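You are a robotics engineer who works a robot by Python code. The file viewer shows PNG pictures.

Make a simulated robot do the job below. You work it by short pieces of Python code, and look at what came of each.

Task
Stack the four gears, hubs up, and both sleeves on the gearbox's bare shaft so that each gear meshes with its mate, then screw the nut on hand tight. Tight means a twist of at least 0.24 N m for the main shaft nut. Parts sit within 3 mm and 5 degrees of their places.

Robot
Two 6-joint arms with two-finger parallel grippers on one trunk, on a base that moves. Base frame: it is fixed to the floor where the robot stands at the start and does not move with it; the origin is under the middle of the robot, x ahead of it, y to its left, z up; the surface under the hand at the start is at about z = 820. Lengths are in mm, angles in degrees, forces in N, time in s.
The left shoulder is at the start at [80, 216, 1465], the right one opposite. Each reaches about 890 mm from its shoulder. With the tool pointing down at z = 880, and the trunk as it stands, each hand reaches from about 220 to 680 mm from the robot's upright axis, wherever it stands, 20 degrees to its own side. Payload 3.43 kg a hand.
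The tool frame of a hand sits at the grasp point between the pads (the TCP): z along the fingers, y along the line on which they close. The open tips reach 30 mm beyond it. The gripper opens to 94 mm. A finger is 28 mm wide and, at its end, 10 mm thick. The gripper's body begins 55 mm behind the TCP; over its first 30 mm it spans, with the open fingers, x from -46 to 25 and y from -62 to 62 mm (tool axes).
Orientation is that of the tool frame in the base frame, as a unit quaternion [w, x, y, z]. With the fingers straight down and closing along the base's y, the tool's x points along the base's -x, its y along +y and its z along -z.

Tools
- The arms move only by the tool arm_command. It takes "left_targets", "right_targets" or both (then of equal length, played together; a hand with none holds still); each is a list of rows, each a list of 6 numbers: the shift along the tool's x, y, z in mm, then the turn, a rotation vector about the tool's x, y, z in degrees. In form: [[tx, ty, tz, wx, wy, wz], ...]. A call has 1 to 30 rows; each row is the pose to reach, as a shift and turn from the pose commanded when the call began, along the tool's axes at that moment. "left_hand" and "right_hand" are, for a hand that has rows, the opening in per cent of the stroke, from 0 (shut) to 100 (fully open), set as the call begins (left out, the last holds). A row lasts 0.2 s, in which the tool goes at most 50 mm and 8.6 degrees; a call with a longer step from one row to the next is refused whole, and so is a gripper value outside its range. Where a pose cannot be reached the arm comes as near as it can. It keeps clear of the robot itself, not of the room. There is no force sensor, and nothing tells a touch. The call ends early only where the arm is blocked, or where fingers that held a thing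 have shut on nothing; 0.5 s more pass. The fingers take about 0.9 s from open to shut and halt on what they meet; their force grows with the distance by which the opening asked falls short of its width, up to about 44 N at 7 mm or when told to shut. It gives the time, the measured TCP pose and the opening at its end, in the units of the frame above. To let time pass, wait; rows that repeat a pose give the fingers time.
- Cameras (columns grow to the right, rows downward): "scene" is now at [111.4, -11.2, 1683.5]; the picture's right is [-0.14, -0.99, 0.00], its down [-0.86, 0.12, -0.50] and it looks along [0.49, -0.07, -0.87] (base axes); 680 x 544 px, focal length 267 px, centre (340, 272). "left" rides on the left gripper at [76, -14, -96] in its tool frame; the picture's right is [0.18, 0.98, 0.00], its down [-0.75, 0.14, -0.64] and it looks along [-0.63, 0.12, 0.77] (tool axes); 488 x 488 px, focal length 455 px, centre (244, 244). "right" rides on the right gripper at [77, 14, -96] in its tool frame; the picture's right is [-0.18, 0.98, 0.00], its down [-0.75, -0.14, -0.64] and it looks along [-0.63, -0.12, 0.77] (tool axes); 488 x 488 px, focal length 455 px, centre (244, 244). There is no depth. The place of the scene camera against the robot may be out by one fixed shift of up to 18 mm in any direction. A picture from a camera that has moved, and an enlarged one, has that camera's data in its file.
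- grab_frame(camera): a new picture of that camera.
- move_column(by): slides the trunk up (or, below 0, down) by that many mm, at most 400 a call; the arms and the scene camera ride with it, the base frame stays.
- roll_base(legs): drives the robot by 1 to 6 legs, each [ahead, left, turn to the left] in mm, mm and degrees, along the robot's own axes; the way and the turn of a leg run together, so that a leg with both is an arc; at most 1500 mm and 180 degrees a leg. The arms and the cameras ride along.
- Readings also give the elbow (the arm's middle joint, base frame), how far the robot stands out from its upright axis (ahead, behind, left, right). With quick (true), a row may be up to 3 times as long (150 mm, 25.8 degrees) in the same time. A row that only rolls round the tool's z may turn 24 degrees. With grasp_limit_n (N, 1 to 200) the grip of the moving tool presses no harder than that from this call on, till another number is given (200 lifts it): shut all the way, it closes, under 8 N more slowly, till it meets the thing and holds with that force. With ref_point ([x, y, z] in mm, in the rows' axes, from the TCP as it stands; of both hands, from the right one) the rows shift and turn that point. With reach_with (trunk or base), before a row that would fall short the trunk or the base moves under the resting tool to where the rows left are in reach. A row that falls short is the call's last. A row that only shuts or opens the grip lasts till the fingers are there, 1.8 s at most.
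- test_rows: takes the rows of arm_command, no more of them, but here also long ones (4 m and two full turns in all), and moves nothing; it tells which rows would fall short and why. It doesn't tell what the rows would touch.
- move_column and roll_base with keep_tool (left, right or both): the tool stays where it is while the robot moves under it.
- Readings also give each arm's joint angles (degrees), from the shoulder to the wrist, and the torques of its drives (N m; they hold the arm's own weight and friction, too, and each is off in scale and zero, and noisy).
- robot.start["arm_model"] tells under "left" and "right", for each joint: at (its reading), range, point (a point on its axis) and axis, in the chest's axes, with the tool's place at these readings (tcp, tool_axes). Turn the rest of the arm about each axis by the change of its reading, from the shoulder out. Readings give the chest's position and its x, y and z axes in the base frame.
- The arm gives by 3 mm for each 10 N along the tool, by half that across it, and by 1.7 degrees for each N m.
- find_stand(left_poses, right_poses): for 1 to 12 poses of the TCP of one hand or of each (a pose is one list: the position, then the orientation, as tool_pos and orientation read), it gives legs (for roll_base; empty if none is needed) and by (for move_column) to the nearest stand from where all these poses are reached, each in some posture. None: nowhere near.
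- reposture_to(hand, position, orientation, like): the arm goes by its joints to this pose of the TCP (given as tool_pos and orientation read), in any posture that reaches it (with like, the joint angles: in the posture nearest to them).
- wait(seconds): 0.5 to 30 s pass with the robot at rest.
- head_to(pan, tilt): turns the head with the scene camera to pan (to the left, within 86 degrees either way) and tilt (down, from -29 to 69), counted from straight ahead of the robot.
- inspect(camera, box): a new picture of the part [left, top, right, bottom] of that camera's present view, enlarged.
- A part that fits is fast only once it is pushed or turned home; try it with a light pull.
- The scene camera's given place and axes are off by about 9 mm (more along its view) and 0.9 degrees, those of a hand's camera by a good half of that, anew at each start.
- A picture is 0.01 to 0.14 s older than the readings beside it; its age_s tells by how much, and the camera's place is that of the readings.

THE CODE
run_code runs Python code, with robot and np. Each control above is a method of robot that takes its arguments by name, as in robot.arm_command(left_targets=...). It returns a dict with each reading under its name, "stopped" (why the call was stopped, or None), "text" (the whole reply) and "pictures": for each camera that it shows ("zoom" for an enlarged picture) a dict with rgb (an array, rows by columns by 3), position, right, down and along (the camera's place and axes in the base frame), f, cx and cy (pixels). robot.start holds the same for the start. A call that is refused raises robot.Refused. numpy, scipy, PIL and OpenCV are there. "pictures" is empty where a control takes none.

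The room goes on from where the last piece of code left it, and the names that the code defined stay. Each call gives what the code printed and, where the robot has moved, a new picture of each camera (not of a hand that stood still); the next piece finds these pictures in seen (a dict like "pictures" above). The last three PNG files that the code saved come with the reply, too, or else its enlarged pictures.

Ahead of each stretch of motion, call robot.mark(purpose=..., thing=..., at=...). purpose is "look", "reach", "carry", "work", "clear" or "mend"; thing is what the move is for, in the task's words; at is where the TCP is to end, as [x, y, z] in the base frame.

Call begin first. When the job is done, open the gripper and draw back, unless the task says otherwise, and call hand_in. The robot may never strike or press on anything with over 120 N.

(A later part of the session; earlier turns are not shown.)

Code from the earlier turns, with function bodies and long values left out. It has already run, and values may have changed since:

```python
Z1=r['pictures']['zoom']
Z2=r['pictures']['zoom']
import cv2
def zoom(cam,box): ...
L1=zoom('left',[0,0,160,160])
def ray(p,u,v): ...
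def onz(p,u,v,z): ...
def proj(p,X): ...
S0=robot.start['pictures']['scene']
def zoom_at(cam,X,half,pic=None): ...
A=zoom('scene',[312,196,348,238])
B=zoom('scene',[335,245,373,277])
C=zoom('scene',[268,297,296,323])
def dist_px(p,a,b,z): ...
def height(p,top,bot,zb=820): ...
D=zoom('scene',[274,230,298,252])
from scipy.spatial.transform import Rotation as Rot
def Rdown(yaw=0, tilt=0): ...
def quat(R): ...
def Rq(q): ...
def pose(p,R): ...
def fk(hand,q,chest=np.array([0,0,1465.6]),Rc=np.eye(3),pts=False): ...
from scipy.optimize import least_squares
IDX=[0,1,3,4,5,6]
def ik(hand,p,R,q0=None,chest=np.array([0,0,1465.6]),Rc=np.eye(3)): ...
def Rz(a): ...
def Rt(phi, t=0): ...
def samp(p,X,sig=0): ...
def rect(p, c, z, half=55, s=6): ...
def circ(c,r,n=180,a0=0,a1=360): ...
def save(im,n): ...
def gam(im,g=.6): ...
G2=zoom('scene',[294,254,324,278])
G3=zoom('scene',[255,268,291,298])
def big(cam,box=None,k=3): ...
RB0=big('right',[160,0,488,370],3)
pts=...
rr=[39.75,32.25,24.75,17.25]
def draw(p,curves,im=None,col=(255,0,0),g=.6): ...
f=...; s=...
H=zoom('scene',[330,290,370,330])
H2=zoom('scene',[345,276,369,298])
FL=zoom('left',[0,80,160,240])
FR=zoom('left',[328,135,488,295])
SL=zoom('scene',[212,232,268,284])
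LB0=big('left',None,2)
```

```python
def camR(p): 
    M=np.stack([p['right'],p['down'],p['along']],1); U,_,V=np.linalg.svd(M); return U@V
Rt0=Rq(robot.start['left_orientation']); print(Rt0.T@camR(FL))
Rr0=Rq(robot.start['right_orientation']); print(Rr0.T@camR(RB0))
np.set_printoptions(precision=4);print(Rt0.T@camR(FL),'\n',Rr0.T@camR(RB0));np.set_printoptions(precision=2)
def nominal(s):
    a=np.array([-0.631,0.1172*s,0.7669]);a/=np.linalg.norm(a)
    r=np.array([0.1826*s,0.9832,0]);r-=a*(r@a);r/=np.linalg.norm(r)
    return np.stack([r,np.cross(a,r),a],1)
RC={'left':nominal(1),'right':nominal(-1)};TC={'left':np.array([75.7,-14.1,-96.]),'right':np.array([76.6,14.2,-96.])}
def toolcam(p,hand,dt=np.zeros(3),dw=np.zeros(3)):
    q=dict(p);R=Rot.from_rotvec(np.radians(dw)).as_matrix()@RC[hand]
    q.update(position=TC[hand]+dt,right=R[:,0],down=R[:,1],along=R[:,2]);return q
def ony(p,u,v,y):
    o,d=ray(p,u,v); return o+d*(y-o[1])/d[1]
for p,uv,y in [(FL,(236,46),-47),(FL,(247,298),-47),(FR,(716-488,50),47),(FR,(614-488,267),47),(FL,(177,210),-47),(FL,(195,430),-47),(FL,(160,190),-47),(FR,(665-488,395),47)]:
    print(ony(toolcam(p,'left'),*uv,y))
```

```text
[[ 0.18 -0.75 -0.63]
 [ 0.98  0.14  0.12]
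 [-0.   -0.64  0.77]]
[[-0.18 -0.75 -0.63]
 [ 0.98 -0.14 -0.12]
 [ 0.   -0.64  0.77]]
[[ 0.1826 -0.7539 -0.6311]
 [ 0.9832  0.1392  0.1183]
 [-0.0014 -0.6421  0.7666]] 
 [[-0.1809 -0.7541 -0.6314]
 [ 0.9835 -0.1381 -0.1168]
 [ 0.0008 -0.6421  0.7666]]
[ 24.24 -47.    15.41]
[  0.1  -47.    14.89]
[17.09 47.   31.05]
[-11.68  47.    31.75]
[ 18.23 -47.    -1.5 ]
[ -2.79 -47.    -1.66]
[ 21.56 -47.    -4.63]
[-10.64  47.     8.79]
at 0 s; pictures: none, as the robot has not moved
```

```python
fobs=[(FL,(237,44),[1,-1]),(FL,(248,300),[-1,-1]),(FR,(715-488,48),[1,1]),(FR,(613-488,268),[-1,1])]
def f(x):
    o=[(proj(toolcam(p,'left',x[:3],x[3:6]),np.array([s[0]*x[6],s[1]*x[7],30]))[0]-uv)/2 for p,uv,s in fobs]
    return np.r_[np.concatenate(o),x[:3]/4,x[3:6]/.5,(x[6]-14)/1,(x[7]-47)/.5]
s=least_squares(f,[0]*6+[14,47]);print(s.x,s.fun)
CALL=s.x[:6].copy()
def stand(x,y,h,z=1465.6): return dict(chest=np.array([x,y,z]),Rc=Rz(h))
TP=dict(g1=(470,110),g2=(632,9),g3=(579,141),g4=(635,-161),ss=(797,-108),st=(922,-88),nut=(757,88))
SH=np.array([456,-138.])
def chk(n,xy,z,phi,t,st,hand='left',q0=None):
    R=Rt(phi,t);p=np.array([*xy,z])-R[:,2]*27
    best=None
    for q0 in [[0,10,0,90,0,-80,-100],[0,10,0,90,0,-80,100]]:
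        q,e=ik(hand,p,R,q0,**st)
        if best is None or e<best[1]: best=(q,e)
    q,e=best;P=fk(hand,q,pts=True,**st)[2]
    print(n,z,phi,t,q.round(),round(e,1),'elbow',P[3].round(),'wrist',P[5].round())
for st in [stand(100,-75,-25)]:
    for n in ['g1','g2','g3','g4']:
        chk(n,TP[n],835,255,30,st);chk(n,TP[n],835,255,0,st)
    chk('nut',TP['nut'],828,200,0,st)
    for z in [880,950,1040]:
        chk('sh',SH,z,255,30,st);chk('sh',SH,z,255,0,st)
    for zz in [1465,1400,1350,1300]:
        st['chest'][2]=zz; print(zz)
        chk('st',TP['st'],830,-45,30,st);chk('ss',TP['ss'],826,-60,30,st);chk('ss',TP['ss'],826,-60,0,st)
```

```text
[-5.46  2.47  3.89 -0.11 -0.13 -0.11 13.74 47.31] [-0.28 -0.43  0.49  0.36 -0.45  0.33  0.35 -0.2  -1.37  0.62  0.97 -0.22 -0.26 -0.22 -0.26  0.62]
g1 835 255 30 [  55.  -12.    0.   97.   22. -105.   47.] 0.0 elbow [ 229.   67. 1104.] wrist [ 500.  222. 1036.]
g1 835 255 0 [ 31. -23.   0. 111.   0. -88.  69.] 0.0 elbow [ 156.   75. 1118.] wrist [ 470.  110. 1067.]
g2 835 255 30 [  30.    8.    0.   74. -152.   93. -111.] 0.0 elbow [ 353.   94. 1113.] wrist [ 662.  121. 1036.]
g2 835 255 0 [ 13.   4.   0.  86.   0. -90.  87.] 0.0 elbow [ 321.   74. 1106.] wrist [ 632.    9. 1067.]
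g3 835 255 30 [  51.    6.    0.   78.   23. -103.   51.] 0.0 elbow [ 328.  118. 1109.] wrist [ 609.  253. 1036.]
g3 835 255 0 [ 35.  -5.   0.  96.   0. -90.  65.] 0.0 elbow [ 266.   87. 1101.] wrist [ 579.  141. 1067.]
g4 835 255 30 [  6.  13.   0.  69.  30. -81.  89.] 0.0 elbow [ 373.   50. 1120.] wrist [ 665.  -49. 1036.]
g4 835 255 0 [ -9.  15.   0.  70.   0. -86. 109.] 0.0 elbow [ 374.   13. 1126.] wrist [ 635. -161. 1067.]
nut 828 200 0 [ 25.  25.   0.  54.   0. -80.  20.] 0.0 elbow [ 451.   87. 1154.] wrist [ 757.   88. 1060.]
sh 880 255 30 [ -2. -17.   0. 109.  29. -86. 101.] 0.0 elbow [ 202.  118. 1108.] wrist [ 486.  -26. 1081.]
sh 880 255 0 [-24. -10.   0. 108.   0. -98. 124.] 0.0 elbow [ 248.  105. 1102.] wrist [ 456. -138. 1112.]
sh 950 255 30 [ -2. -16.   0. 121.  30. -97. 107.] 0.0 elbow [ 203.  117. 1108.] wrist [ 486.  -26. 1151.]
sh 950 255 0 [ -24.   -8.    0.  119.    0. -111.  124.] 0.0 elbow [ 255.   97. 1102.] wrist [ 456. -138. 1182.]
sh 1040 255 30 [  -2.  -12.    0.  134.   32. -112.  117.] 0.0 elbow [ 228.  104. 1104.] wrist [ 486.  -26. 1241.]
sh 1040 255 0 [ -24.   -9.    0.  131.    0. -115.  124.] 48.3 elbow [ 251.  101. 1102.] wrist [ 439. -118. 1237.]
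1465
st 830 -45 30 [ 15.  47.   0.  12.  28. -35. 126.] 41.3 elbow [ 550.   39. 1245.] wrist [ 801.   -4. 1052.]
ss 826 -60 30 [ 14.  26.   0.  47.  27. -55. 119.] 0.0 elbow [ 452.   49. 1156.] wrist [ 739.   -8. 1027.]
ss 826 -60 0 [  5.  48.   0.  12.   0. -60. 140.] 13.0 elbow [ 541.  -15. 1252.] wrist [ 784. -103. 1065.]
1400
st 830 -45 30 [ 16.  52.   0.  12.  26. -42. 128.] 6.4 elbow [ 567.   38. 1205.] wrist [ 833.   -6. 1034.]
ss 826 -60 30 [ 14.  22.   0.  66.  24. -69. 126.] 0.0 elbow [ 429.   54. 1078.] wrist [ 739.   -8. 1027.]
ss 826 -60 0 [  5.  40.   0.  41.   0. -81. 140.] 0.0 elbow [ 508.   -3. 1145.] wrist [ 797. -108. 1058.]
1350
st 830 -45 30 [ 16.  43.   0.  39.  20. -59. 137.] 0.0 elbow [ 534.   43. 1110.] wrist [ 840.   -6. 1031.]
ss 826 -60 30 [ 14.  21.   0.  76.  23. -77. 130.] 0.0 elbow [ 425.   55. 1025.] wrist [ 739.   -8. 1027.]
ss 826 -60 0 [  5.  37.   0.  54.   0. -92. 140.] 0.0 elbow [ 498.    1. 1085.] wrist [ 797. -108. 1058.]
1300
st 830 -45 30 [ 16.  41.   0.  52.  18. -69. 141.] 0.0 elbow [ 525.   45. 1050.] wrist [ 840.   -6. 1031.]
ss 826 -60 30 [ 14.  22.   0.  84.  22. -85. 133.] 0.0 elbow [429.  54. 977.] wrist [ 739.   -7. 1027.]
ss 826 -60 0 [   5.   37.    0.   64.    0. -101.  140.] 0.0 elbow [ 497.    1. 1034.] wrist [ 797. -108. 1058.]
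at 0 s; pictures: none, as the robot has not moved
```

```python
CMD={h:(np.array(robot.start[h+'_tool_pos'],float),Rq(robot.start[h+'_orientation'])) for h in ['left','right']}
def rel(hand,p,R):
    p0,R0=CMD[hand]
    return [float(x) for x in np.r_[R0.T@(np.array(p)-p0),np.degrees(Rot.from_matrix(R0.T@R).as_rotvec())]]
for x in [260,220,190,160,130,100,60,0]:
    r=robot.test_rows(right_targets=[rel('right',[300,-100,760],Rt(230)),rel('right',[x,0,760],Rt(270))])
    print(x,r['text'].replace('\n',' | '))
```

```text
260 every row is in reach
220 every row is in reach
190 every row is in reach
160 right hand would fall short: row 2 (row 2: the arm would meet the robot's body; short by 28.0 mm and 7.0 degrees; no clear posture reaches the last pose from here; it does with the base 0.0 mm ahead and 100.0 to the left; it does with the tool turned by [0.0, 15.0, 0.0] degrees about the base axes; with reach_with the robot looks for a place from which the rows are in reach)
130 right hand would fall short: row 2 (row 2: the arm would meet the robot's body; short by 54.0 mm and 11.0 degrees; no clear posture reaches the last pose from here; it does with the base -71.0 mm ahead and 71.0 to the left; with reach_with the robot looks for a place from which the rows are in reach)
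100 right hand would fall short: row 2 (row 2: the arm would meet the robot's body; short by 81.0 mm and 14.0 degrees; no clear posture reaches the last pose from here; it does with the base -71.0 mm ahead and 71.0 to the left; with reach_with the robot looks for a place from which the rows are in reach)
60 right hand would fall short: row 2 (row 2: the arm would meet the robot's body; short by 117.0 mm and 18.0 degrees; no clear posture reaches the last pose from here; it does with the base -141.0 mm ahead and 141.0 to the left; with reach_with the robot looks for a place from which the rows are in reach)
0 right hand would fall short: row 2 (row 2: the arm would meet the robot's body; short by 172.0 mm and 22.0 degrees; no clear posture reaches the last pose from here; it does with the base 0.0 mm ahead and 200.0 to the left; with reach_with the robot looks for a place from which the rows are in reach)
at 0 s; pictures: scene
```

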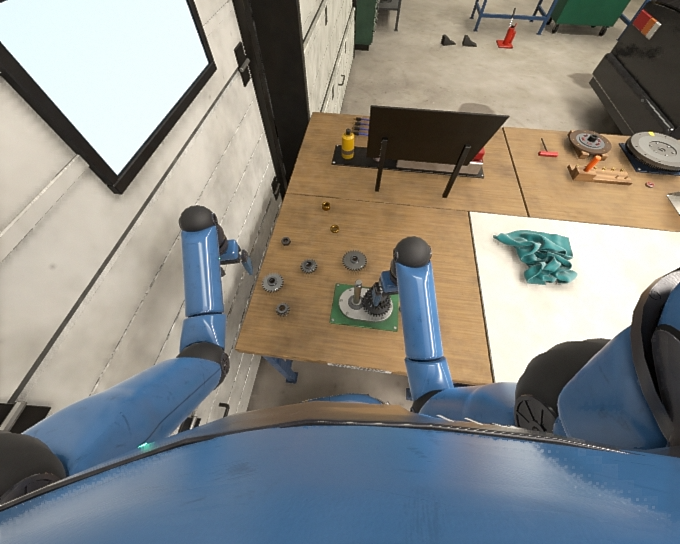

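```python
def teeth(c,N,ph,z=None):
    c=np.array(c,float); rp=1.5*N; o=[]
    for k in range(N):
        a=np.radians(ph+360*k/N); o.append(c+np.linspace(rp-3.75,rp+3,40)[:,None]*np.array([np.cos(a),np.sin(a),0]))
    return np.vstack(o)
def phase(angs,N): 
    z=np.exp(1j*np.radians(angs)*N).mean(); return np.degrees(np.angle(z))/N,abs(z)
CC=np.array([438,-200.7])
tips={0:([(450,110),(510,116),(565,134),(612,163),(652,201),(390,118),(333,139),(281,171),(238,212),(207,258)],870),
      1:([(458,252),(527,255),(591,274),(648,312),(388,267),(325,298),(273,342)],908),
      2:([(446,371),(519,367),(591,384),(374,398),(314,443),(651,420)],931),
      3:([(438,556),(525,539),(608,553),(368,600),(672,595)],961)}
for k,(uv,z) in tips.items():
    P=np.array([onz(RB0,*u,z)[:2]-CC for u in uv]); a=np.degrees(np.arctan2(P[:,1],P[:,0]))%360
    a.sort();print(k,np.linalg.norm(P,axis=1),a,360/np.diff(a).mean(),phase(a,round(360/np.diff(a).mean())))
a,b=onz(RB0,24,5,825),onz(RB0,39,572,825);print('plate edge',np.degrees(np.arctan2(*(b-a)[1::-1])))
a,b=onz(Z1,100,413,825),onz(Z1,561,471,825);print('plate edge scene',np.degrees(np.arctan2(*(b-a)[1::-1])))
def fftphase(p,c,N,r=None,ch=2,a0=0,a1=360):
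    r=r or 1.5*N+.5; a=np.linspace(a0,a1,720,endpoint=False)
    v=samp(p,circ(c,r,720,a0,a1))[:,ch]; v=v-v.mean(); z=(v*np.exp(1j*np.radians(a)*N)).mean(); return np.degrees(np.angle(z))/N,abs(z)
print(fftphase(C,[*onz(C,342,241,840)[:2],830],14))
```

```text
0 [45.82 45.68 45.65 45.59 45.85 45.82 45.71 45.66 45.6  45.45] [123.42 135.47 147.15 158.96 170.88 182.6  194.32 206.27 218.23 229.87] 30.437574316893215 (np.float64(2.7170999892406242), np.float64(0.9637490412279659))
1 [38.06 37.98 38.06 38.12 38.09 38.1  38.11] [129.63 145.57 160.2  174.73 189.49 204.13 218.93] 24.18802893639296 (np.float64(-5.332213774383111), np.float64(0.9755729785555108))
2 [31.97 31.82 31.71 31.78 31.61 31.87] [129.06 147.38 165.33 182.17 199.86 218.08] 20.218914142134903 (np.float64(2.644536695642332), np.float64(0.9763108301655892))
3 [24.74 24.75 24.65 24.4  24.62] [123.06 147.42 170.88 194.35 217.68] 15.220046003338558 (np.float64(2.6784373568937396), np.float64(0.9873334360517846))
plate edge -15.015194346143057
plate edge scene -105.3020089171463
(np.float64(0.1524643058488891), np.float64(20.204812208926487))
at 0 s; pictures: none, as the robot has not moved
```

```python
from scipy.spatial.transform import Slerp
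from scipy.ndimage import gaussian_filter1d
LOG=[];LAST=robot.start
def dense(hand,wps,blend=25,v=42,w=7.5):
    W=[CMD[hand]]+[(np.array(p,float),R) for p,R in wps]
    L=[max(np.linalg.norm(b[0]-a[0])/v,np.degrees(Rot.from_matrix(a[1].T@b[1]).magnitude())/w,1e-3) for a,b in zip(W,W[1:])]
    S=np.r_[0,np.cumsum(L)]; s=np.linspace(0,S[-1],400)
    P=np.stack([np.interp(s,S,[x[0][i] for x in W]) for i in range(3)],1)
    Q=Slerp(S,Rot.from_matrix([x[1] for x in W]))(np.clip(s,0,S[-1])).as_quat()
    for i in range(1,len(Q)):
        if Q[i]@Q[i-1]<0:Q[i]*=-1
    X=np.hstack([P,Q])
    if len(W)>2 and blend:
        sg=min(blend/2/v/S[-1]*400,60)
        Xp=np.vstack([2*X[0]-X[:0:-1],X,2*X[-1]-X[-2::-1]]);X=gaussian_filter1d(Xp,sg,axis=0)[399:799]
    return X,S[-1]
def prof(n,a):
    t=np.linspace(0,n,n*20+1); a=min(a,n/2); vv=np.minimum(1,np.minimum(t,n-t)/a); c=np.cumsum(vv); c=(c-c[0])/(c[-1]-c[0]); return c[20::20]
def plan(n=None,blend=25,v=42,w=7.5,**hw):
    D={h:dense(h,wp,blend,v,w) for h,wp in hw.items()}
    T=max(d[1] for d in D.values()); n=n or int(np.ceil(T+min(2,T)))
    c=prof(n,2)*399; out={}
    for h,(X,_) in D.items():
        Y=np.stack([np.interp(c,np.arange(400),X[:,i]) for i in range(7)],1)
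        out[h]=[(y[:3],Rot.from_quat(y[3:]).as_matrix()) for y in Y]
        out[h][-1]=(np.array(hw[h][-1][0],float),hw[h][-1][1])
    return out
def test(pl): 
    r=robot.test_rows(**{h+'_targets':[rel(h,*x) for x in P] for h,P in pl.items()}); print(len(list(pl.values())[0]),'rows:',r['text'])
def report(r,hs=('left',)):
    global LAST
    LAST=r;LOG.append(r)
    if r['stopped']: print('STOPPED',r['text'])
    for h in hs:
        p=np.array(r[h+'_tool_pos']);R=Rq(r[h+'_orientation'])
        print(h,'t',r['time_s'],'pos',p,'err',p-CMD[h][0],np.degrees(Rot.from_matrix(R@CMD[h][1].T).as_rotvec()),'w',r[h+'_width'],'\n  q',r[h+'_joint angles'],'tau',r[h+'_joint torques'],'chest',r['chest position'])
def run(pl,**kw):
    r=robot.arm_command(**{h+'_targets':[rel(h,*x) for x in P] for h,P in pl.items()},**kw)
    for h,P in pl.items(): CMD[h]=P[-1]
    r['cmd']=dict(CMD); report(r,list(pl)); return r
def Atool(t,d=1.5):
    if t==0: return np.array([0,0,30.])
    s,c=np.sin(np.radians(t)),np.cos(np.radians(t)); return np.array([-13.75+d*c,0,30+d*s])
def gp(xy,z,phi,t,A=None):
    R=Rt(phi,t); A=Atool(t) if A is None else A
    return (np.array([xy[0],xy[1],z],float)-R@A,R)
def camat(hand,p,R,cal=np.zeros(6),f=455.3,cx=244,cy=244):
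    M=R@Rot.from_rotvec(np.radians(cal[3:])).as_matrix()@RC[hand]
    return dict(position=p+R@(TC[hand]+cal[:3]),right=M[:,0],down=M[:,1],along=M[:,2],f=f,cx=cx,cy=cy)
cp=np.array([195,-315,1040.])
def f(x):
    R=Rt(*x);return proj(camat('right',cp-R@TC['right'],R),[448,-168,935])[0]-[245,170]
s=least_squares(f,[215,-35]);print(s.x); Rob=Rt(*s.x);OBS=(cp-Rob@TC['right'],Rob);print(OBS[0])
for st in [stand(0,0,0),stand(100,-75,-25),stand(100,-75,-25,1360)]:
    q,e=ik('right',*OBS,**st);print(q,e,fk('right',q,pts=True,**st)[2][[3,5]])
pl=plan(left=[gp(TP['g1'],925,245,36)],right=[(np.array([365,-240,1012]),Rt(183,-5)),OBS]);test(pl)
q,e=ik('left',*pl['left'][-1]);print(q,e,fk('left',q,pts=True)[2][[3,5]])
```

```text
[215.71 -39.89]
[ 301.   -256.29 1015.46]
[ 45.71 -30.76   0.   134.11  39.51 -94.83 -74.9 ] 2.4196222395322377e-13 [[ -27.5  -105.66 1135.39]
 [ 194.31 -332.99 1172.81]]
[-10.68 -39.67   0.   138.03  30.96 -72.78 -52.53] 3.9142894132474817e-13 [[-115.45 -253.98 1163.15]
 [ 194.29 -332.97 1172.81]]
[ -6.26 -31.99   0.   147.    34.44 -89.9  -47.52] 43.92492444693383 [[ -70.97 -252.54 1033.16]
 [ 216.45 -349.99 1133.99]]
12 rows: right hand would fall short: row 8, 9, 10, 11, 12 (row 8: the arm would meet the robot's body; short by 8.0 mm and 6.0 degrees; no clear posture reaches the last pose from here; it does with the base -71.0 mm ahead and 71.0 to the left; it does with the tool turned by [-26.0, 8.0, -14.0] degrees about the base axes; with reach_with the robot looks for a place from which the rows are in reach)
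[   1.4    14.22    0.     82.34   34.24 -110.63   71.94] 1.4365140448102413e-13 [[ 204.66  218.67 1123.6 ]
 [ 524.23  226.52 1123.19]]
at 0 s; pictures: scene
```

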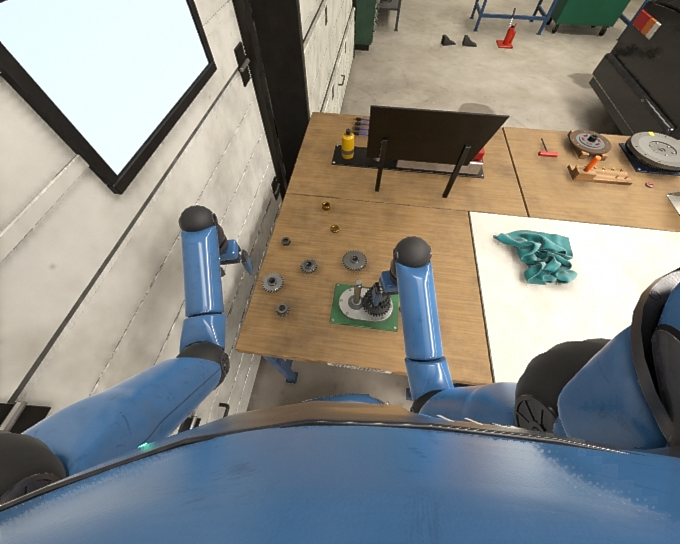

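```python
def obs_pose(az,d,z):
    cp=np.array([448+d*np.cos(np.radians(az)),-168+d*np.sin(np.radians(az)),z])
    def f(x):
        R=Rt(*x);return proj(camat('right',cp-R@TC['right'],R),[448,-168,935])[0]-[245,190]
    s=least_squares(f,[az,-35]);R=Rt(*s.x);return (cp-R@TC['right'],R),s.x
for az in [220,230,290,300,310]:
    for d,z in [(270,1050),(310,1080)]:
        O,x=obs_pose(az,d,z);print(az,d,z,O[0].round(),x.round(),end=' ')
        for st in [stand(0,0,0),stand(100,-75,-25),stand(100,-75,-25,1360)]:
            q,e=ik('right',*O,**st);print(q[IDX].round(),round(e),end=' ')
        print()
```

```text
220 270 1050 [ 333. -267. 1013.] [226. -34.] [  38.  -21.  130.   35. -102.  -74.] 0 [-10. -28. 134.  29. -89. -57.] 0 [  -9.  -19.  147.   32. -109.  -46.] 15 
220 310 1080 [ 301. -293. 1039.] [226. -32.] [  47.  -20.  135.   35. -113.  -79.] 0 [  0. -30. 141.  31. -98. -63.] 0 [   1.  -18.  147.   37. -115.  -53.] 47 
230 270 1050 [ 352. -285. 1013.] [236. -34.] [  38.  -13.  124.   36. -110.  -82.] 0 [ -5. -20. 130.  33. -99. -68.] 0 [  -5.  -13.  144.   37. -115.  -55.] 7 
230 310 1080 [ 325. -317. 1039.] [236. -32.] [  45.  -13.  128.   36. -115.  -85.] 14 [   4.  -21.  135.   34. -109.  -73.] 0 [   2.  -17.  147.   38. -115.  -61.] 41 
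290 270 1050 [ 502. -310. 1013.] [296. -34.] [  22.   29.   65.   26. -115. -131.] 48 [ -13.   21.   79.   31. -115. -118.] 39 [ -14.   21.   90.   37. -115. -108.] 108 
290 310 1080 [ 516. -349. 1039.] [296. -32.] [  25.   37.   55.   23. -115. -135.] 55 [  -9.   26.   74.   28. -115. -122.] 55 [ -10.   27.   84.   35. -115. -113.] 126 
300 270 1050 [ 525. -299. 1013.] [306. -34.] [  19.   38.   50.   22. -115. -140.] 39 [ -16.   30.   65.   27. -115. -127.] 38 [ -17.   34.   68.   32. -115. -121.] 112 
300 310 1080 [ 546. -335. 1039.] [306. -32.] [  21.   46.   42.   19. -115. -143.] 37 [ -13.   37.   57.   24. -115. -132.] 46 [ -13.   73.    2.   21. -110. -139.] 100 
310 270 1050 [ 547. -283. 1013.] [316. -34.] [  15.   44.   41.   18. -115. -148.] 26 [ -19.   38.   51.   23. -115. -137.] 29 [ -19.   64.   15.   22. -115. -141.] 87 
310 310 1080 [ 573. -315. 1039.] [316. -32.] [  17.   50.   36.   15. -115. -150.] 19 [ -17.   45.   43.   20. -115. -140.] 29 [ -17.   74.    2.   18. -110. -145.] 71
at 0 s; pictures: none, as the robot has not moved
```

```python
def asif(P,st):
    return (st['Rc'].T@(P[0]-st['chest'])+[0,0,1465.6],st['Rc'].T@P[1])
for az,d,z in [(225,290,1020),(230,290,1020),(235,290,1020)]:
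    O,x=obs_pose(az,d,z);print(az,d,z,O[0].round(),x.round())
    for st in [stand(0,0,0),stand(100,-75,-25),stand(100,-75,-25,1370)]:
        q,e=ik('right',*O,**st);print('  ',q[IDX].round(),round(e),robot.test_rows(right_targets=[rel('right',*asif(O,st))])['text'][:130])
```

```text
225 290 1020 [ 330. -288.  997.] [231. -41.]
   [  47.  -18.  122.   42. -106.  -86.] 0 right hand would fall short: row 1 (row 1: the arm would meet the robot's body; short by 31.0 mm and 21.0 degrees; no clear postur
   [  3. -27. 128.  40. -92. -74.] 0 every row is in reach
   [   3.  -23.  143.   42. -106.  -61.] 0 every row is in reach
230 290 1020 [ 341. -298.  997.] [236. -41.]
   [  46.  -13.  119.   43. -109.  -89.] 0 every row is in reach
   [  5. -23. 126.  41. -97. -78.] 0 every row is in reach
   [   5.  -18.  140.   44. -111.  -65.] 0 every row is in reach
235 290 1020 [ 353. -307.  997.] [241. -41.]
   [  45.   -9.  115.   43. -112.  -91.] 0 every row is in reach
   [   5.  -18.  123.   42. -101.  -81.] 0 every row is in reach
   [   5.  -13.  137.   46. -115.  -67.] 1 every row is in reach
at 0 s; pictures: scene
```

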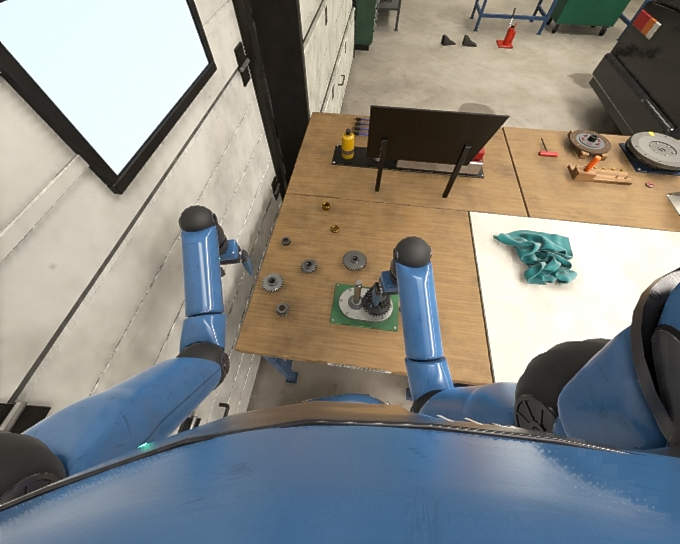

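```python
OBS,_=obs_pose(230,290,1020)
pl=plan(left=[gp(TP['g1'],915,245,36)],right=[(np.array([372,-250,1006]),Rt(197,-12)),OBS]);test(pl)
robot.mark(purpose='reach',thing='smallest gear (right hand clears the gearbox)',at=[float(x) for x in pl['left'][-1][0]])
r=run(pl,left_hand=66)
V1=r
```

```text
12 rows: right hand would fall short: row 9, 10, 11, 12 (row 9: the arm would meet the robot's body; short by 6.0 mm and 5.0 degrees; another posture of the arm reaches the last pose; with reach_with the robot looks for a place from which the rows are in reach)
left t 2.3 pos [489.5 140.7 957.6] err [16.12 23.44 10.25] [  4.16  -6.24 -12.1 ] w 62.1 
  q [1.3, 17.2, 0.0, 80.6, 26.4, -112.6, 57.6] tau [0.56, 21.14, -0.18, 8.09, 0.6, -0.27, -0.08] chest [-0.1, 0.3, 1465.7]
right t 2.3 pos [ 355.  -281.1 1002.8] err [13.88 17.11  5.32] [ -6.91   9.13 -14.67] w 94.0 
  q [33.8, -16.5, 0.0, 126.5, 29.8, -101.8, -65.8] tau [-0.37, 2.55, 0.48, 5.44, 0.44, 0.14, 0.07] chest [-0.1, 0.3, 1465.7]
at 2 s; pictures: scene, right, left
```

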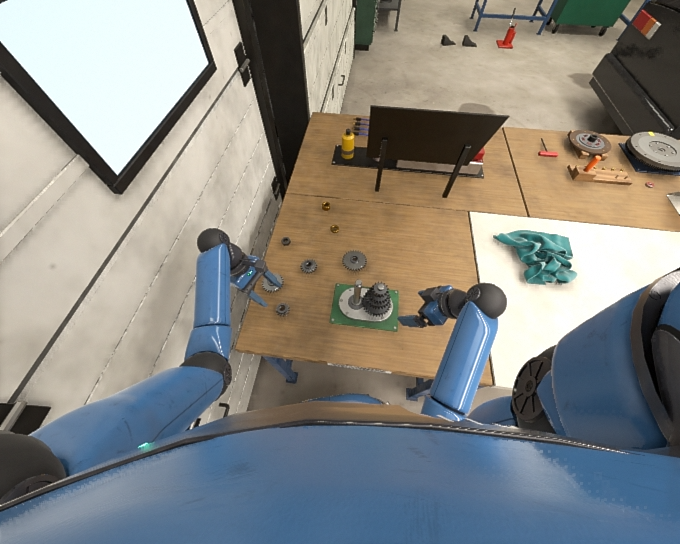

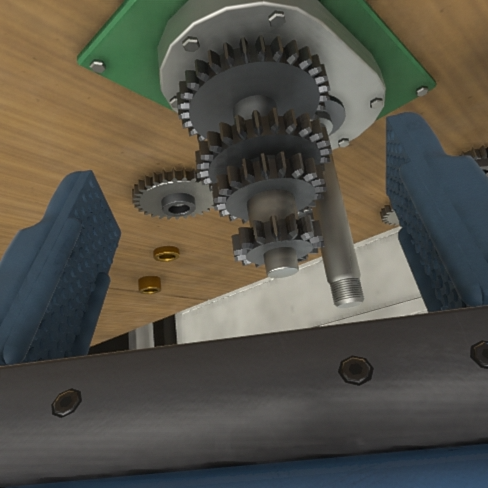

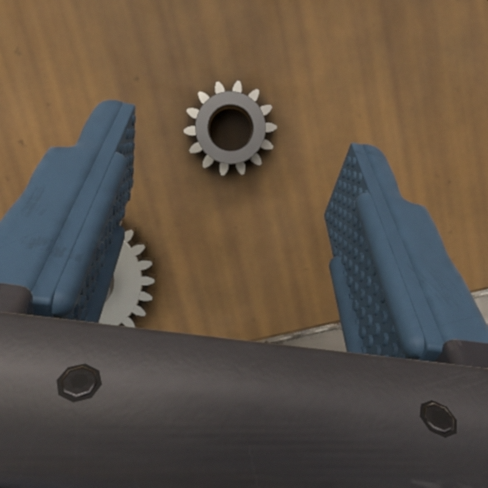

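```python
print(r['text'][:400])
CMD['left']=pl['left'][8]; CMD['right']=(np.array(r['right_tool_pos']),Rq(r['right_orientation'])); r['cmd']=dict(CMD)
def poses(r,h='left',pic=None):
    pic=pic or r['pictures'][h]; R=camR(pic)@RC[h].T
    o=dict(cmd=r.get('cmd',CMD)[h],read=(np.array(r[h+'_tool_pos']),Rq(r[h+'_orientation'])),pic=(pic['position']-R@TC[h],R),
      fk=fk(h,r[h+'_joint angles'],np.array(r['chest position']),np.array(r['chest axes']).T))
    return o
def cmp(r,h='left',pic=None):
    o=poses(r,h,pic)
    for k in ['read','pic','fk']: print(k,o[k][0]-o['cmd'][0],np.degrees(Rot.from_matrix(o[k][1]@o['cmd'][1].T).as_rotvec()))
cmp(r);cmp(r,'right')
RB1=big('right',[60,0,450,330],3); save(gam(RB1['rgb']),'a.png')
LZ1=zoom('left',[170,68,290,188]); save(gam(LZ1['rgb']),'b.png')
SZ1=zoom('scene',[342,276,398,320]); save(gam(SZ1['rgb']),'c.png')
LB1=big('left',[0,0,488,370],2)
```

```text
time_s: 2.3
left_tool_pos: [489.5, 140.7, 957.6]
left_orientation: [-0.214, -0.423, 0.87, -0.136]
left_width: 62.1
left_joint angles: [1.3, 17.2, 0.0, 80.6, 26.4, -112.6, 57.6]
left_joint torques: [0.56, 21.14, -0.18, 8.09, 0.6, -0.27, -0.08]
left_elbow: [219.7, 217.6, 1129.1]
right_tool_pos: [355.0, -281.1, 1002.8]
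right_orientation: [0.233, -0.333, 0.907, 0.107]
right_width: 94.0
right_joint ang
Traceback (most recent call last):
  File "code19", line 12, in <module>
    cmp(r);cmp(r,'right')
    ~~~^^^
  File "code19", line 10, in cmp
    o=poses(r,h,pic)
  File "code19", line 5, in poses
    pic=pic or r['pictures'][h]; R=camR(pic)@RC[h].T
               ~~~~~~~~~~~~~^^^
KeyError: 'left'
at 2 s; pictures: none, as the robot has not moved
```

```python
r['pictures']=dict(seen)
cmp(r);cmp(r,'right')
RB1=big('right',[60,0,450,330],3); save(gam(RB1['rgb']),'a.png')
LZ1=zoom('left',[170,68,290,188]); save(gam(LZ1['rgb']),'b.png')
SZ1=zoom('scene',[342,276,398,320]); save(gam(SZ1['rgb']),'c.png')
LB1=big('left',[0,0,488,370],2)
```

```text
read [ 0.51  0.52 -0.09] [0.13 0.05 0.3 ]
pic [ 0.19 -1.09  1.66] [0.1  0.06 0.27]
fk [-0.21  0.87  0.9 ] [0.19 0.11 0.23]
read [0. 0. 0.] [0. 0. 0.]
pic [-0.38 -0.04 -0.69] [-0.09 -0.05 -0.04]
fk [-0.59  1.91  1.03] [-0.   -0.07  0.03]
at 2 s; pictures: a.png, b.png, c.png
```

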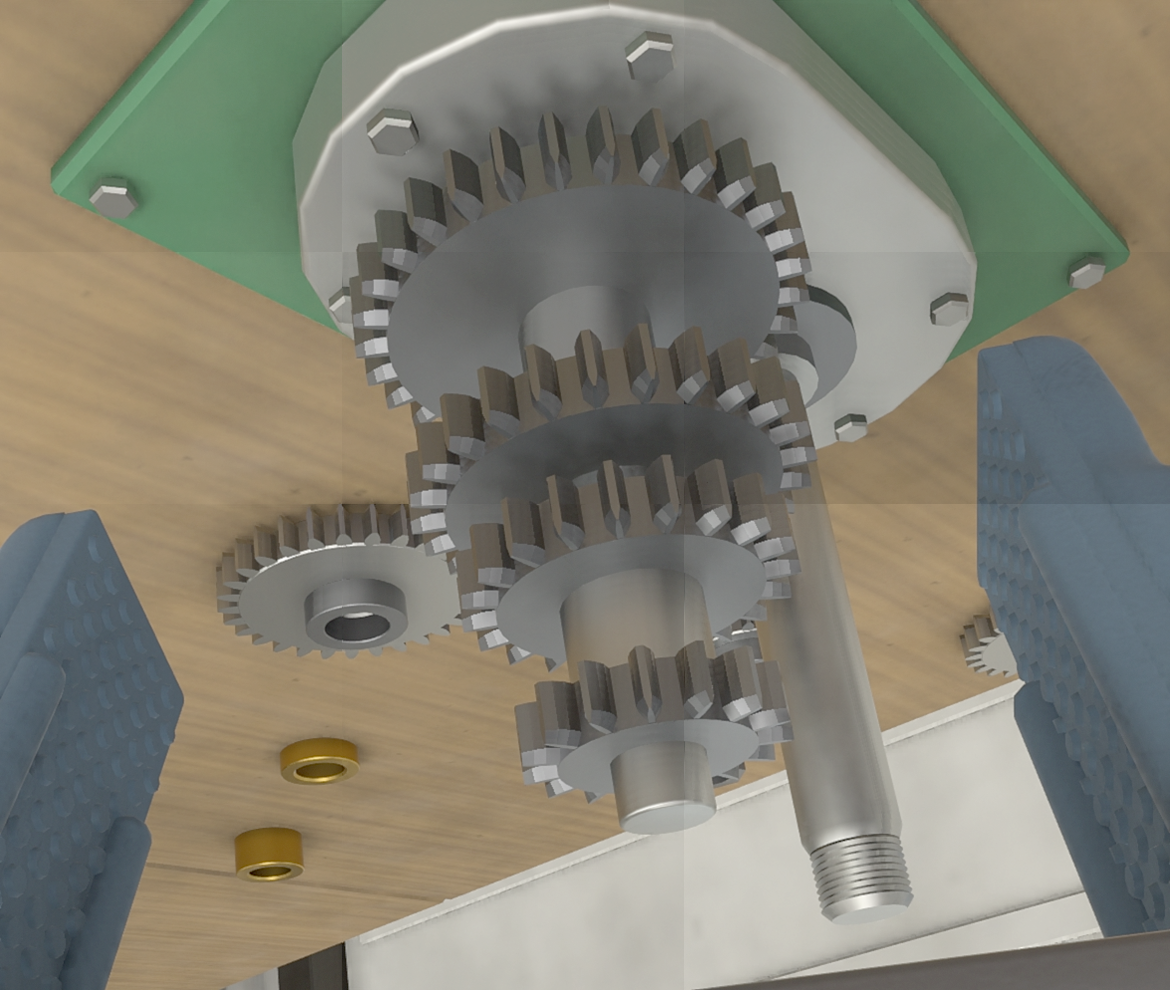

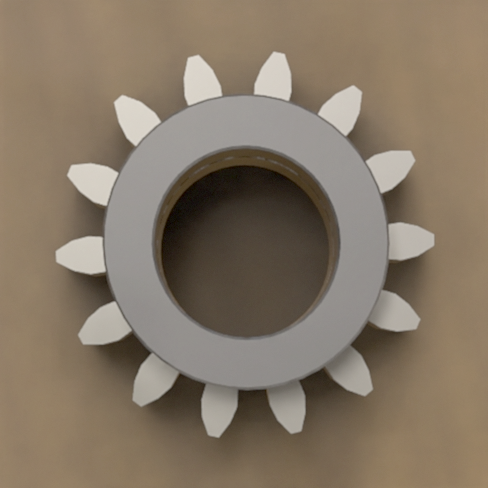

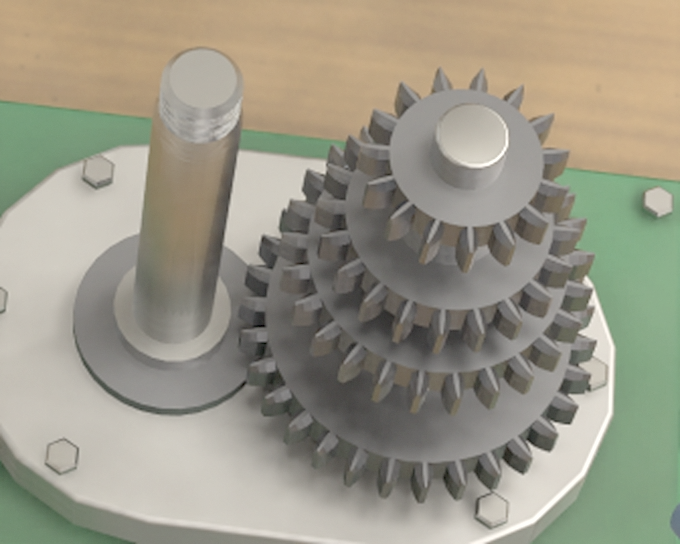

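```python
PAR={};PRI={}
def par(n,v,s=None):
    PAR[n]=np.atleast_1d(np.array(v,float))
    if s is not None: PRI[n]=(PAR[n].copy(),np.array(s,float))
par('cal_left',np.zeros(6),[4,4,4,.5,.5,.5]);PAR['cal_left']=CALL.copy()
par('cal_right',np.zeros(6),[4,4,4,.5,.5,.5]);par('cal_scene',np.zeros(6),[14,14,14,1,1,1]);PAR['cal_scene'][0]=20
VIEW={}
def avgpose(r,h,pic):
    o=poses(r,h,pic); return (o['read'][0]+o['pic'][0])/2, Rot.from_matrix([o['read'][1],o['pic'][1]]).mean().as_matrix()
def addview(n,cam,r=None,pic=None):
    if cam=='scene': VIEW[n]=(cam,np.array(pic['position']),camR(pic))
    else: VIEW[n]=(cam,*avgpose(r,cam,pic))
    par('v_'+n,np.zeros(6),[.6,.6,.6,.07,.07,.07])
def rv(w): return cv2.Rodrigues(np.radians(np.array(w,float)))[0]
def vcam(n,pic,P=None):
    P=P or PAR
    if n in('left','right'): return toolcam(pic,n,P['cal_'+n][:3],P['cal_'+n][3:])
    cam,p,R=VIEW[n];c=P['cal_'+cam];v=P['v_'+n];p=p+v[:3];R=rv(v[3:])@R
    if cam=='scene': M=R@rv(c[3:]);o=p+R@c[:3]
    else: M=R@rv(c[3:])@RC[cam];o=p+R@(TC[cam]+c[:3])
    q=dict(pic);q.update(position=o,right=M[:,0],down=M[:,1],along=M[:,2]);return q
addview('S0','scene',pic=S0);addview('R0','right',robot.start,RB0);addview('L0','left',robot.start,LB0);addview('R1','right',V1,RB1);addview('L1','left',V1,LB1)
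PT=[];CI=[]
par('fw',[13.75,.3],[.7,.4])
def fing(sx,sy,w): return lambda P:np.array([sx*P['fw'][0],sy*(w/2+P['fw'][1]),30])
for p,uv,s in fobs: PT.append(('left',p,uv,fing(*s,94),2))
for uv,s in [((977,351),(1,1)),((978,583),(-1,1)),((95,509),(1,-1)),((185,700),(-1,-1))]: PT.append(('right',RB1,uv,fing(*s,94),2.5))
par('zt',820,3);par('zb',852,20);par('zg',829,20)
def addpt(n,xy,zf,obs):
    par(n,xy)
    for v,p,uv in obs: PT.append((v,p,uv,lambda P:np.r_[P[n],zf(P)],1.5))
zb=lambda P:P['zb'][0]; zg=lambda P:P['zg'][0]
addpt('b1',[396,-212],zb,[('R0',RB0,(324,111)),('R1',RB1,(651,65)),('S0',SZ1,(492,509))])
addpt('b2',[432,-249],zb,[('R0',RB0,(169,338)),('R1',RB1,(393,139))])
addpt('b3',[426,-100],zb,[('R1',RB1,(951,313)),('S0',SZ1,(62,455)),('S0',H,(301,314))])
addpt('b4',[476,-90],zb,[('R1',RB1,(852,432)),('S0',H,(222,138))])
addpt('p1',[490,-280],zg,[('R0',RB0,(77,558)),('R1',RB1,(113,203)),('S0',SZ1,(658,201))])
addpt('p2',[420,-50],zg,[('R1',RB1,(1088,276)),('S0',H,(104,405))])
par('gh',[11,21],[3,3]);par('rh',17.7,1);par('rb',11.5,1);par('hs',[9,18],3)
for n in TP: par(n,TP[n])
ztop=lambda P:P['zt'][0]+P['gh'][1]
def cpt(n,zf): return lambda P:np.r_[P[n],zf(P)]
TMP=[('S0',C,(342,241),cpt('g1',ztop),1.5),('L1',LZ1,(246,242),cpt('g1',ztop),1.5),('S0',B,(353,229),cpt('g4',ztop),1.5),('R1',RB1,(357,626),cpt('g4',ztop),2),('R0',RB0,(629,945),cpt('g4',ztop),2.5),
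 ('S0',Z2,(201,305),cpt('g3',ztop),1),('L0',L1,(214,203),cpt('g3',ztop),2.5),('S0',Z2,(421,205),cpt('g2',ztop),1),('S0',D,(336,262),cpt('nut',lambda P:P['zt'][0]+15),1.5),
 ('S0',A,(289,113),cpt('st',lambda P:P['zt'][0]+P['hs'][1]),1.5),('R1',RB1,(269,871),cpt('st',lambda P:P['zt'][0]+P['hs'][1]),1.5),
 ('S0',A,(402,417),cpt('ss',lambda P:P['zt'][0]+P['hs'][0]),1.5),('R1',RB1,(320,769),cpt('ss',lambda P:P['zt'][0]+P['hs'][0]),1.5)]
PT+=TMP
par('cs',[444,-200]);par('ms',[460,-137]);par('zc',[868,910,933,964]);par('rc',[41,33.5,26,18.5]);par('zct',977);par('zmt',1000)
PT+=[('S0',SZ1,(472,134),lambda P:np.r_[P['cs'],P['zct']],1.5),('R0',RB0,(532,822),lambda P:np.r_[P['cs'],P['zct']],3),('R1',RB1,(668,820),lambda P:np.r_[P['cs'],P['zct']],2),
     ('S0',SZ1,(203,78),lambda P:np.r_[P['ms'],P['zmt']],1.5),('R1',RB1,(869,914),lambda P:np.r_[P['ms'],P['zmt']],1.5)]
def croot(k): return lambda P:(np.r_[P['cs'],P['zc'][k]],P['rc'][k])
for k in pts: CI.append(('R0',RB0,np.array(pts[k],float),croot(k),3))
p1={0:[(388,335),(397,290),(430,245),(480,212),(535,192),(600,184),(670,189),(730,209),(770,250),(778,290),(405,388)],
    1:[(447,510),(460,478),(500,443),(565,414),(620,405),(670,404),(730,416),(770,442),(782,470)],
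    2:[(496,608),(510,580),(550,555),(600,540),(645,534),(700,536),(745,551),(765,578),(752,607),(520,645)],
    3:[(558,770),(575,746),(620,728),(680,719),(730,722),(757,740),(745,760),(580,791)]}
for k in p1: CI.append(('R1',RB1,np.array(p1[k],float),croot(k),2.5))
p2={0:[(266,320),(280,380),(330,432),(400,460),(470,456),(530,425),(565,375)],1:[(310,255),(330,318),(385,364),(440,374),(500,360),(550,318)],2:[(348,215),(370,272),(420,305),(465,310),(520,287),(550,245)],3:[(390,158),(408,203),(455,224),(510,214),(542,165),(525,113),(470,89),(415,107)]}
for k in p2: CI.append(('S0',SZ1,np.array(p2[k],float),croot(k),2.5))
def rays(q,uv):
    return q['along']+np.outer((uv[:,0]-q['cx'])/q['f'],q['right'])+np.outer((uv[:,1]-q['cy'])/q['f'],q['down'])
def cres(q,uv,c,r,n=np.array([0,0,1.])):
    def g(uv):
        d=rays(q,uv);X=q['position']+d*(((c-q['position'])@n)/(d@n))[:,None];return np.linalg.norm(X-c,axis=1)-r
    e=g(uv);return e/np.hypot(g(uv+[1,0])-e,g(uv+[0,1])-e)
def solve(keys=None,show=True):
    keys=keys or list(PAR);ix=np.cumsum([0]+[len(PAR[k]) for k in keys])
    def un(x): return {**PAR,**{k:x[a:b] for k,a,b in zip(keys,ix,ix[1:])}}
    def f(x):
        P=un(x);o=[(P[k]-m)/s for k,(m,s) in PRI.items()];cache={}
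        def vc(v,p):
            if (v,id(p)) not in cache: cache[(v,id(p))]=vcam(v,p,P)
            return cache[(v,id(p))]
        o+=[(proj(vc(v,p),g(P))[0]-uv)/s for v,p,uv,g,s in PT]
        o+=[cres(vc(v,p),uv,*g(P))/s for v,p,uv,g,s in CI]
        return np.concatenate(o)
    s=least_squares(f,np.concatenate([PAR[k] for k in keys]),loss='soft_l1',f_scale=2,x_scale='jac',max_nfev=30)
    sd=np.sqrt(np.diag(np.linalg.pinv(s.jac.T@s.jac)));PAR.update(un(s.x));print('rms',np.sqrt(np.mean(s.fun**2)),'max',np.abs(s.fun).max())
    if show:
        for k,a,b in zip(keys,ix,ix[1:]):
            if show is True or k in show: print(k,PAR[k],'+-',sd[a:b])
solve()
```

```text
rms 0.6717287596665996 max 3.6837905140962905
cal_left [-5.08  2.25  4.42 -0.19 -0.37 -0.16] +- [0.97 1.01 0.87 0.33 0.38 0.19]
cal_right [ 3.45  2.2  -3.49  0.01 -0.16  0.46] +- [0.64 0.44 0.84 0.11 0.15 0.14]
cal_scene [19.02  8.33  6.75  0.45  0.16 -0.08] +- [3.01 2.68 2.37 0.19 0.2  0.15]
v_S0 [-0.01 -0.03 -0.02 -0.   -0.   -0.  ] +- [0.6  0.6  0.6  0.07 0.07 0.07]
v_R0 [ 0.67 -0.22  0.11 -0.02 -0.05 -0.02] +- [0.51 0.48 0.5  0.07 0.07 0.07]
v_L0 [ 0.17 -0.08  0.09 -0.   -0.01  0.  ] +- [0.56 0.56 0.59 0.07 0.07 0.07]
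v_R1 [-0.53  0.2  -0.15 -0.    0.06  0.02] +- [0.54 0.53 0.51 0.07 0.07 0.07]
v_L1 [-0.27  0.12  0.    0.    0.01 -0.  ] +- [0.56 0.52 0.6  0.07 0.07 0.07]
fw [13.78  0.22] +- [0.13 0.29]
zt [819.03] +- [1.87]
zb [850.19] +- [0.84]
zg [829.91] +- [0.93]
b1 [ 393.   -211.12] +- [0.71 0.5 ]
b2 [ 427.91 -246.75] +- [0.77 0.54]
b3 [423.44 -99.68] +- [0.7  0.57]
b4 [471.82 -87.29] +- [0.77 0.63]
p1 [ 485.12 -283.34] +- [0.91 0.65]
p2 [414.61 -50.4 ] +- [0.73 0.66]
gh [11.   20.52] +- [3.   1.66]
rh [17.7] +- [1.]
rb [11.5] +- [1.]
hs [ 8.28 18.24] +- [1.74 1.85]
g1 [474.89 112.15] +- [0.75 0.76]
g2 [636.82  11.54] +- [1.15 1.  ]
g3 [585.03 144.69] +- [1.   0.96]
g4 [ 637.83 -161.38] +- [1.06 0.78]
ss [ 800.52 -107.06] +- [1.81 1.16]
st [924.02 -85.85] +- [2.42 1.44]
nut [760.37  90.9 ] +- [1.8  1.24]
cs [ 441.37 -198.66] +- [0.69 0.47]
ms [ 458.79 -135.19] +- [0.79 0.65]
zc [869.87 912.38 934.49 966.9 ] +- [0.86 0.79 0.75 0.72]
rc [41.2  33.63 26.13 18.65] +- [0.22 0.22 0.18 0.14]
zct [978.87] +- [0.76]
zmt [990.88] +- [0.82]
at 2 s; pictures: none, as the robot has not moved
```

```python
def edges(q,c,r,a0=0,a1=360,n=60,win=1.0,sig=1.0,thr=2,sign=0):
    a=np.radians(np.linspace(a0,a1,n,endpoint=False));ds=np.linspace(-win,win,41)
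    U=np.stack([np.cos(a),np.sin(a),0*a],1);X=np.array(c,float)+U[:,None,:]*(r+ds)[None,:,None]
    I=samp(q,X,sig);g=np.gradient(I,axis=1);Gm=np.linalg.norm(g,axis=2) if sign==0 else sign*g.sum(2)
    k=Gm[:,1:-1].argmax(1)+1;i=np.arange(n);a_,b_,c_=Gm[i,k-1],Gm[i,k],Gm[i,k+1]
    off=np.clip(.5*(a_-c_)/(a_-2*b_+c_-1e-9),-1,1);rr_=r+ds[k]+off*(ds[1]-ds[0])
    uv=proj(q,np.array(c,float)+U*rr_[:,None]);Hh,Ww=q['rgb'].shape[:2]
    ok=(k>1)&(k<39)&(b_*20/win>thr*5)&(uv[:,0]>3)&(uv[:,1]>3)&(uv[:,0]<Ww-3)&(uv[:,1]<Hh-3)
    return uv[ok]
def fitc(q,c,r,free='r',its=(1.2,.6),**kw):
    c=np.array(c,float)
    for win in its:
        uv=edges(q,c,r,win=win,**kw)
        if free=='r':
            s=least_squares(lambda x:cres(q,uv,np.r_[x[:2],c[2]],x[2]),np.r_[c[:2],r],loss='cauchy',f_scale=.7);c[:2]=s.x[:2];r=s.x[2]
        elif free=='z':
            s=least_squares(lambda x:cres(q,uv,x,r),c,loss='cauchy',f_scale=.7);c=s.x
        else:
            s=least_squares(lambda x:cres(q,uv,np.r_[x,c[2]],r),c[:2],loss='cauchy',f_scale=.7);c[:2]=s.x
    ok=np.abs(s.fun)<1.5
    return c,r,uv[ok]
def dots(im,uv,col=(0,255,0)):
    for u,v in uv: cv2.circle(im,(int(u),int(v)),1,col,-1)
    return im
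for n,v,p in [('g1','L1',LZ1),('g1','S0',C),('g2','S0',G2),('g3','S0',G3),('g3','L0',L1),('g4','S0',B)]:
    q=vcam(v,p);o,d=ray(q,*proj(q,np.r_[PAR[n],ztop(PAR)])[0]);c0=o+d*(842-o[2])/d[2]
    for r0 in [17.5,11.5]:
        c,r_,uv=fitc(q,c0,r0);print(n,v,c,round(r_,2),len(uv))
q=vcam('L1',LZ1)
tp=np.array([onz(q,*uv,832) for uv in [(55,256),(435,240),(193,55),(280,52),(215,437),(297,432),(69,171),(419,325),(119,98),(369,392),(359,89),(136,404)]]);print(tp.mean(0),np.linalg.norm(tp-tp.mean(0),axis=1))
print(fftphase(q,tp.mean(0),14))
q=vcam('R1',RB1)
def side(q,uv,xy):
    o,d=ray(q,*uv);t=((xy-o[:2])@d[:2])/(d[:2]@d[:2]);X=o+d*t;e=X[:2]-xy;return np.array([(d[0]*e[1]-d[1]*e[0])/np.linalg.norm(d[:2]),X[2]])
for uv in [(793,790),(888,770),(804,849),(901,830),(810,855),(903,838),(819,905),(913,892),(832,921),(906,908)]: print(uv,side(q,uv,PAR['ms']))
TH=zoom('right',[318,265,374,321]);save(gam(TH['rgb']),'a.png')
```

```text
g1 L1 [475.07 112.44 842.  ] 17.35 40
g1 L1 [475.05 112.46 842.  ] 11.43 57
g1 S0 [473.82 111.88 842.  ] 17.39 53
g1 S0 [473.79 111.89 842.  ] 11.22 60
g2 S0 [634.61  11.15 842.  ] 17.4 50
g2 S0 [634.38  11.09 842.  ] 11.18 60
g3 S0 [582.65 144.21 842.  ] 17.47 48
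g3 S0 [582.56 144.2  842.  ] 11.19 60
g3 L0 [584.28 145.35 842.  ] 17.34 47
g3 L0 [584.12 145.42 842.  ] 11.11 60
g4 S0 [ 636.39 -160.88  842.  ] 17.38 56
g4 S0 [ 636.01 -161.02  842.  ] 11.14 60
[474.99 112.44 832.  ] [24.13 24.   24.12 24.05 24.02 23.92 23.99 24.03 23.95 23.86 23.97 24.1 ]
(np.float64(0.1731836826322646), np.float64(33.415431680251565))
(793, 790) [-10.19 960.67]
(888, 770) [ 10.77 960.57]
(804, 849) [-10.46 974.3 ]
(901, 830) [ 10.53 974.32]
(810, 855) [ -9.46 975.86]
(903, 838) [ 10.56 976.13]
(819, 905) [ -9.76 987.01]
(913, 892) [ 10.01 988.  ]
(832, 921) [ -7.77 990.89]
(906, 908) [  7.86 991.05]
at 2 s; pictures: a.png
```

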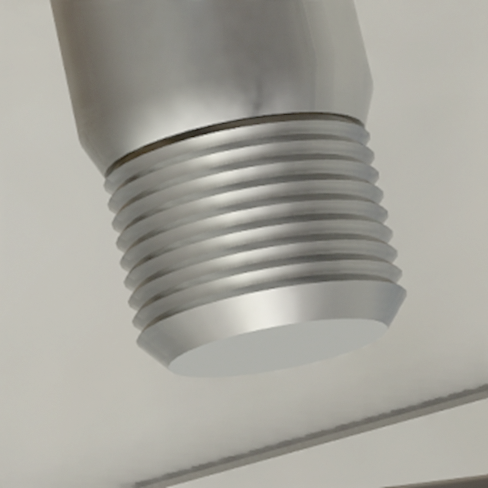

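```python
def run(pl,**kw):
    rows={h+'_targets':[rel(h,*x) for x in P] for h,P in pl.items()}
    t=robot.test_rows(**rows)['text']
    if 'every row is in reach' not in t: raise RuntimeError(t)
    r=robot.arm_command(**rows,**kw)
    for h,P in pl.items(): CMD[h]=P[-1]
    r['cmd']=dict(CMD); report(r,list(pl))
    r['pictures']={'left':robot.grab_frame(camera='left')['pictures']['left']}
    return r
def mark(purpose,thing,P): robot.mark(purpose=purpose,thing=thing,at=[round(float(x),1) for x in P[0]])
tg=gp([474.8,112.5],833.5,244.5,36)
mark('reach','smallest gear',tg)
V2=run(plan(left=[gp([476,114],880,244.5,36),tg],blend=40));cmp(V2)
addview('L2','left',V2,V2['pictures']['left'])
LZ2=zoom('left',[150,100,350,300])
q=vcam('L2',LZ2);c,r_,uv=fitc(q,[475,112.4,842],11.3,its=(2.5,1,.5));print(c,r_)
p,R=VIEW['L2'][1:];print('A',p+R@Atool(36))
save(dots(gam(LZ2['rgb']),uv),'a.png')
```

```text
left t 3.8 pos [478.7 118.5 865.6] err [ 0.45 -1.23 -0.25] [ 0.    0.02 -0.37] w 62.1 
  q [1.6, 18.0, 0.0, 60.4, 31.7, -95.7, 60.9] tau [-0.59, 21.11, -0.19, 7.66, 0.66, -0.18, -0.07] chest [0.2, 0.4, 1465.7]
read [ 0.45 -1.23 -0.25] [ 0.    0.02 -0.37]
pic [ 1.05 -0.84 -1.24] [-0.03 -0.1  -0.2 ]
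fk [0.65 0.24 0.85] [-0.04 -0.19 -0.24]
[475.  112.4 842. ] 11.3
A [475.54 111.47 832.75]
at 4 s; pictures: scene, left, a.png
```

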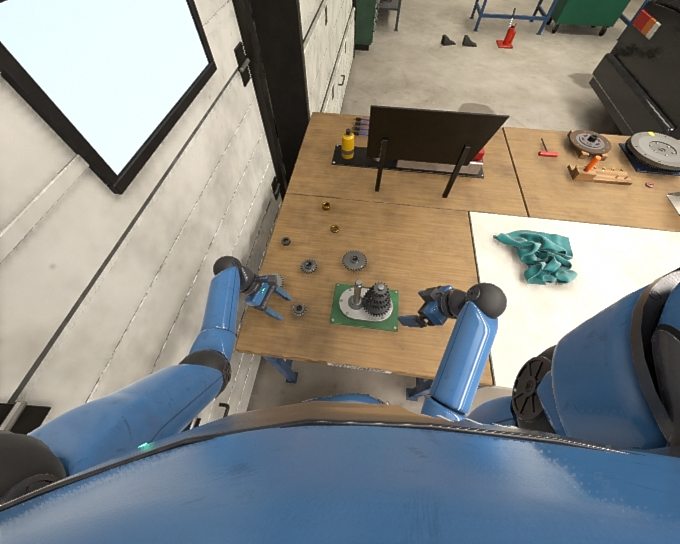

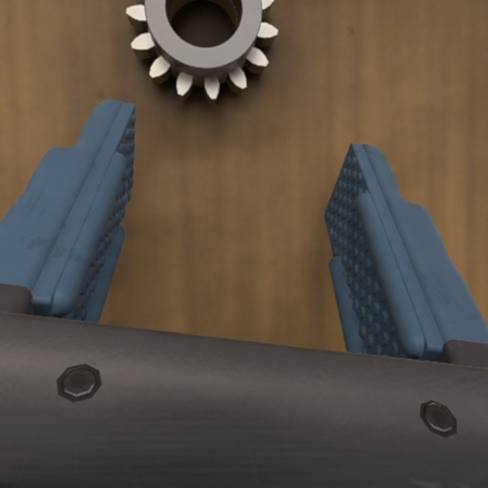

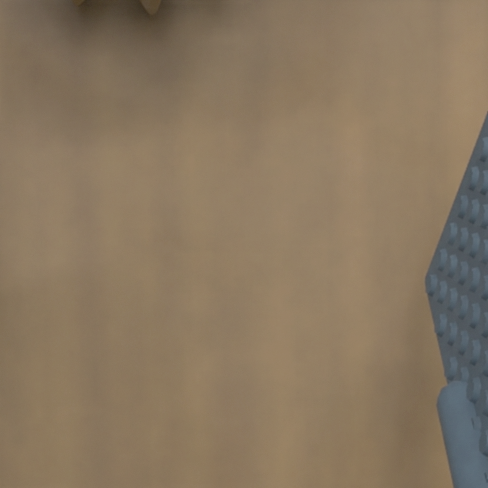

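```python
C2=zoom('scene',[285,297,313,323]);Zs=zoom('scene',[235,190,420,340])
q=vcam('S0',C2);save(gam(C2['rgb']),'b.png');save(Zs['rgb'],'c.png')
LZ2=zoom('left',[115,0,295,180]);ql=vcam('L2',LZ2);c0=onz(vcam('L2',seen['left']),203,8,842);print(c0)
c,r_,uv=fitc(ql,c0,11.3,its=(2.5,1,.5));print(c,r_,len(uv))
c2,r2,uv2=fitc(ql,c,17.4);print(c2,r2,len(uv2))
save(dots(dots(gam(LZ2['rgb']),uv),uv2),'a.png')
cs_,r_,uv=fitc(q,c,11.3,its=(2.5,1,.5));print('scene',cs_,r_,fftphase(q,[cs_[0],cs_[1],832],14))
print(fftphase(ql,[c[0],c[1],832],14,a0=0,a1=360/14*5))
```

```text
[468.02  56.56 842.  ]
[467.67  56.6  842.  ] 11.311002171980086 34
[467.65  56.54 842.  ] 17.03012276648363 28
scene [465.62  55.79 842.  ] 11.225925795271271 (np.float64(3.2536414248911987), np.float64(22.483048031441037))
(np.float64(3.1189455679361404), np.float64(51.02384744676928))
at 4 s; pictures: b.png, c.png, a.png
```

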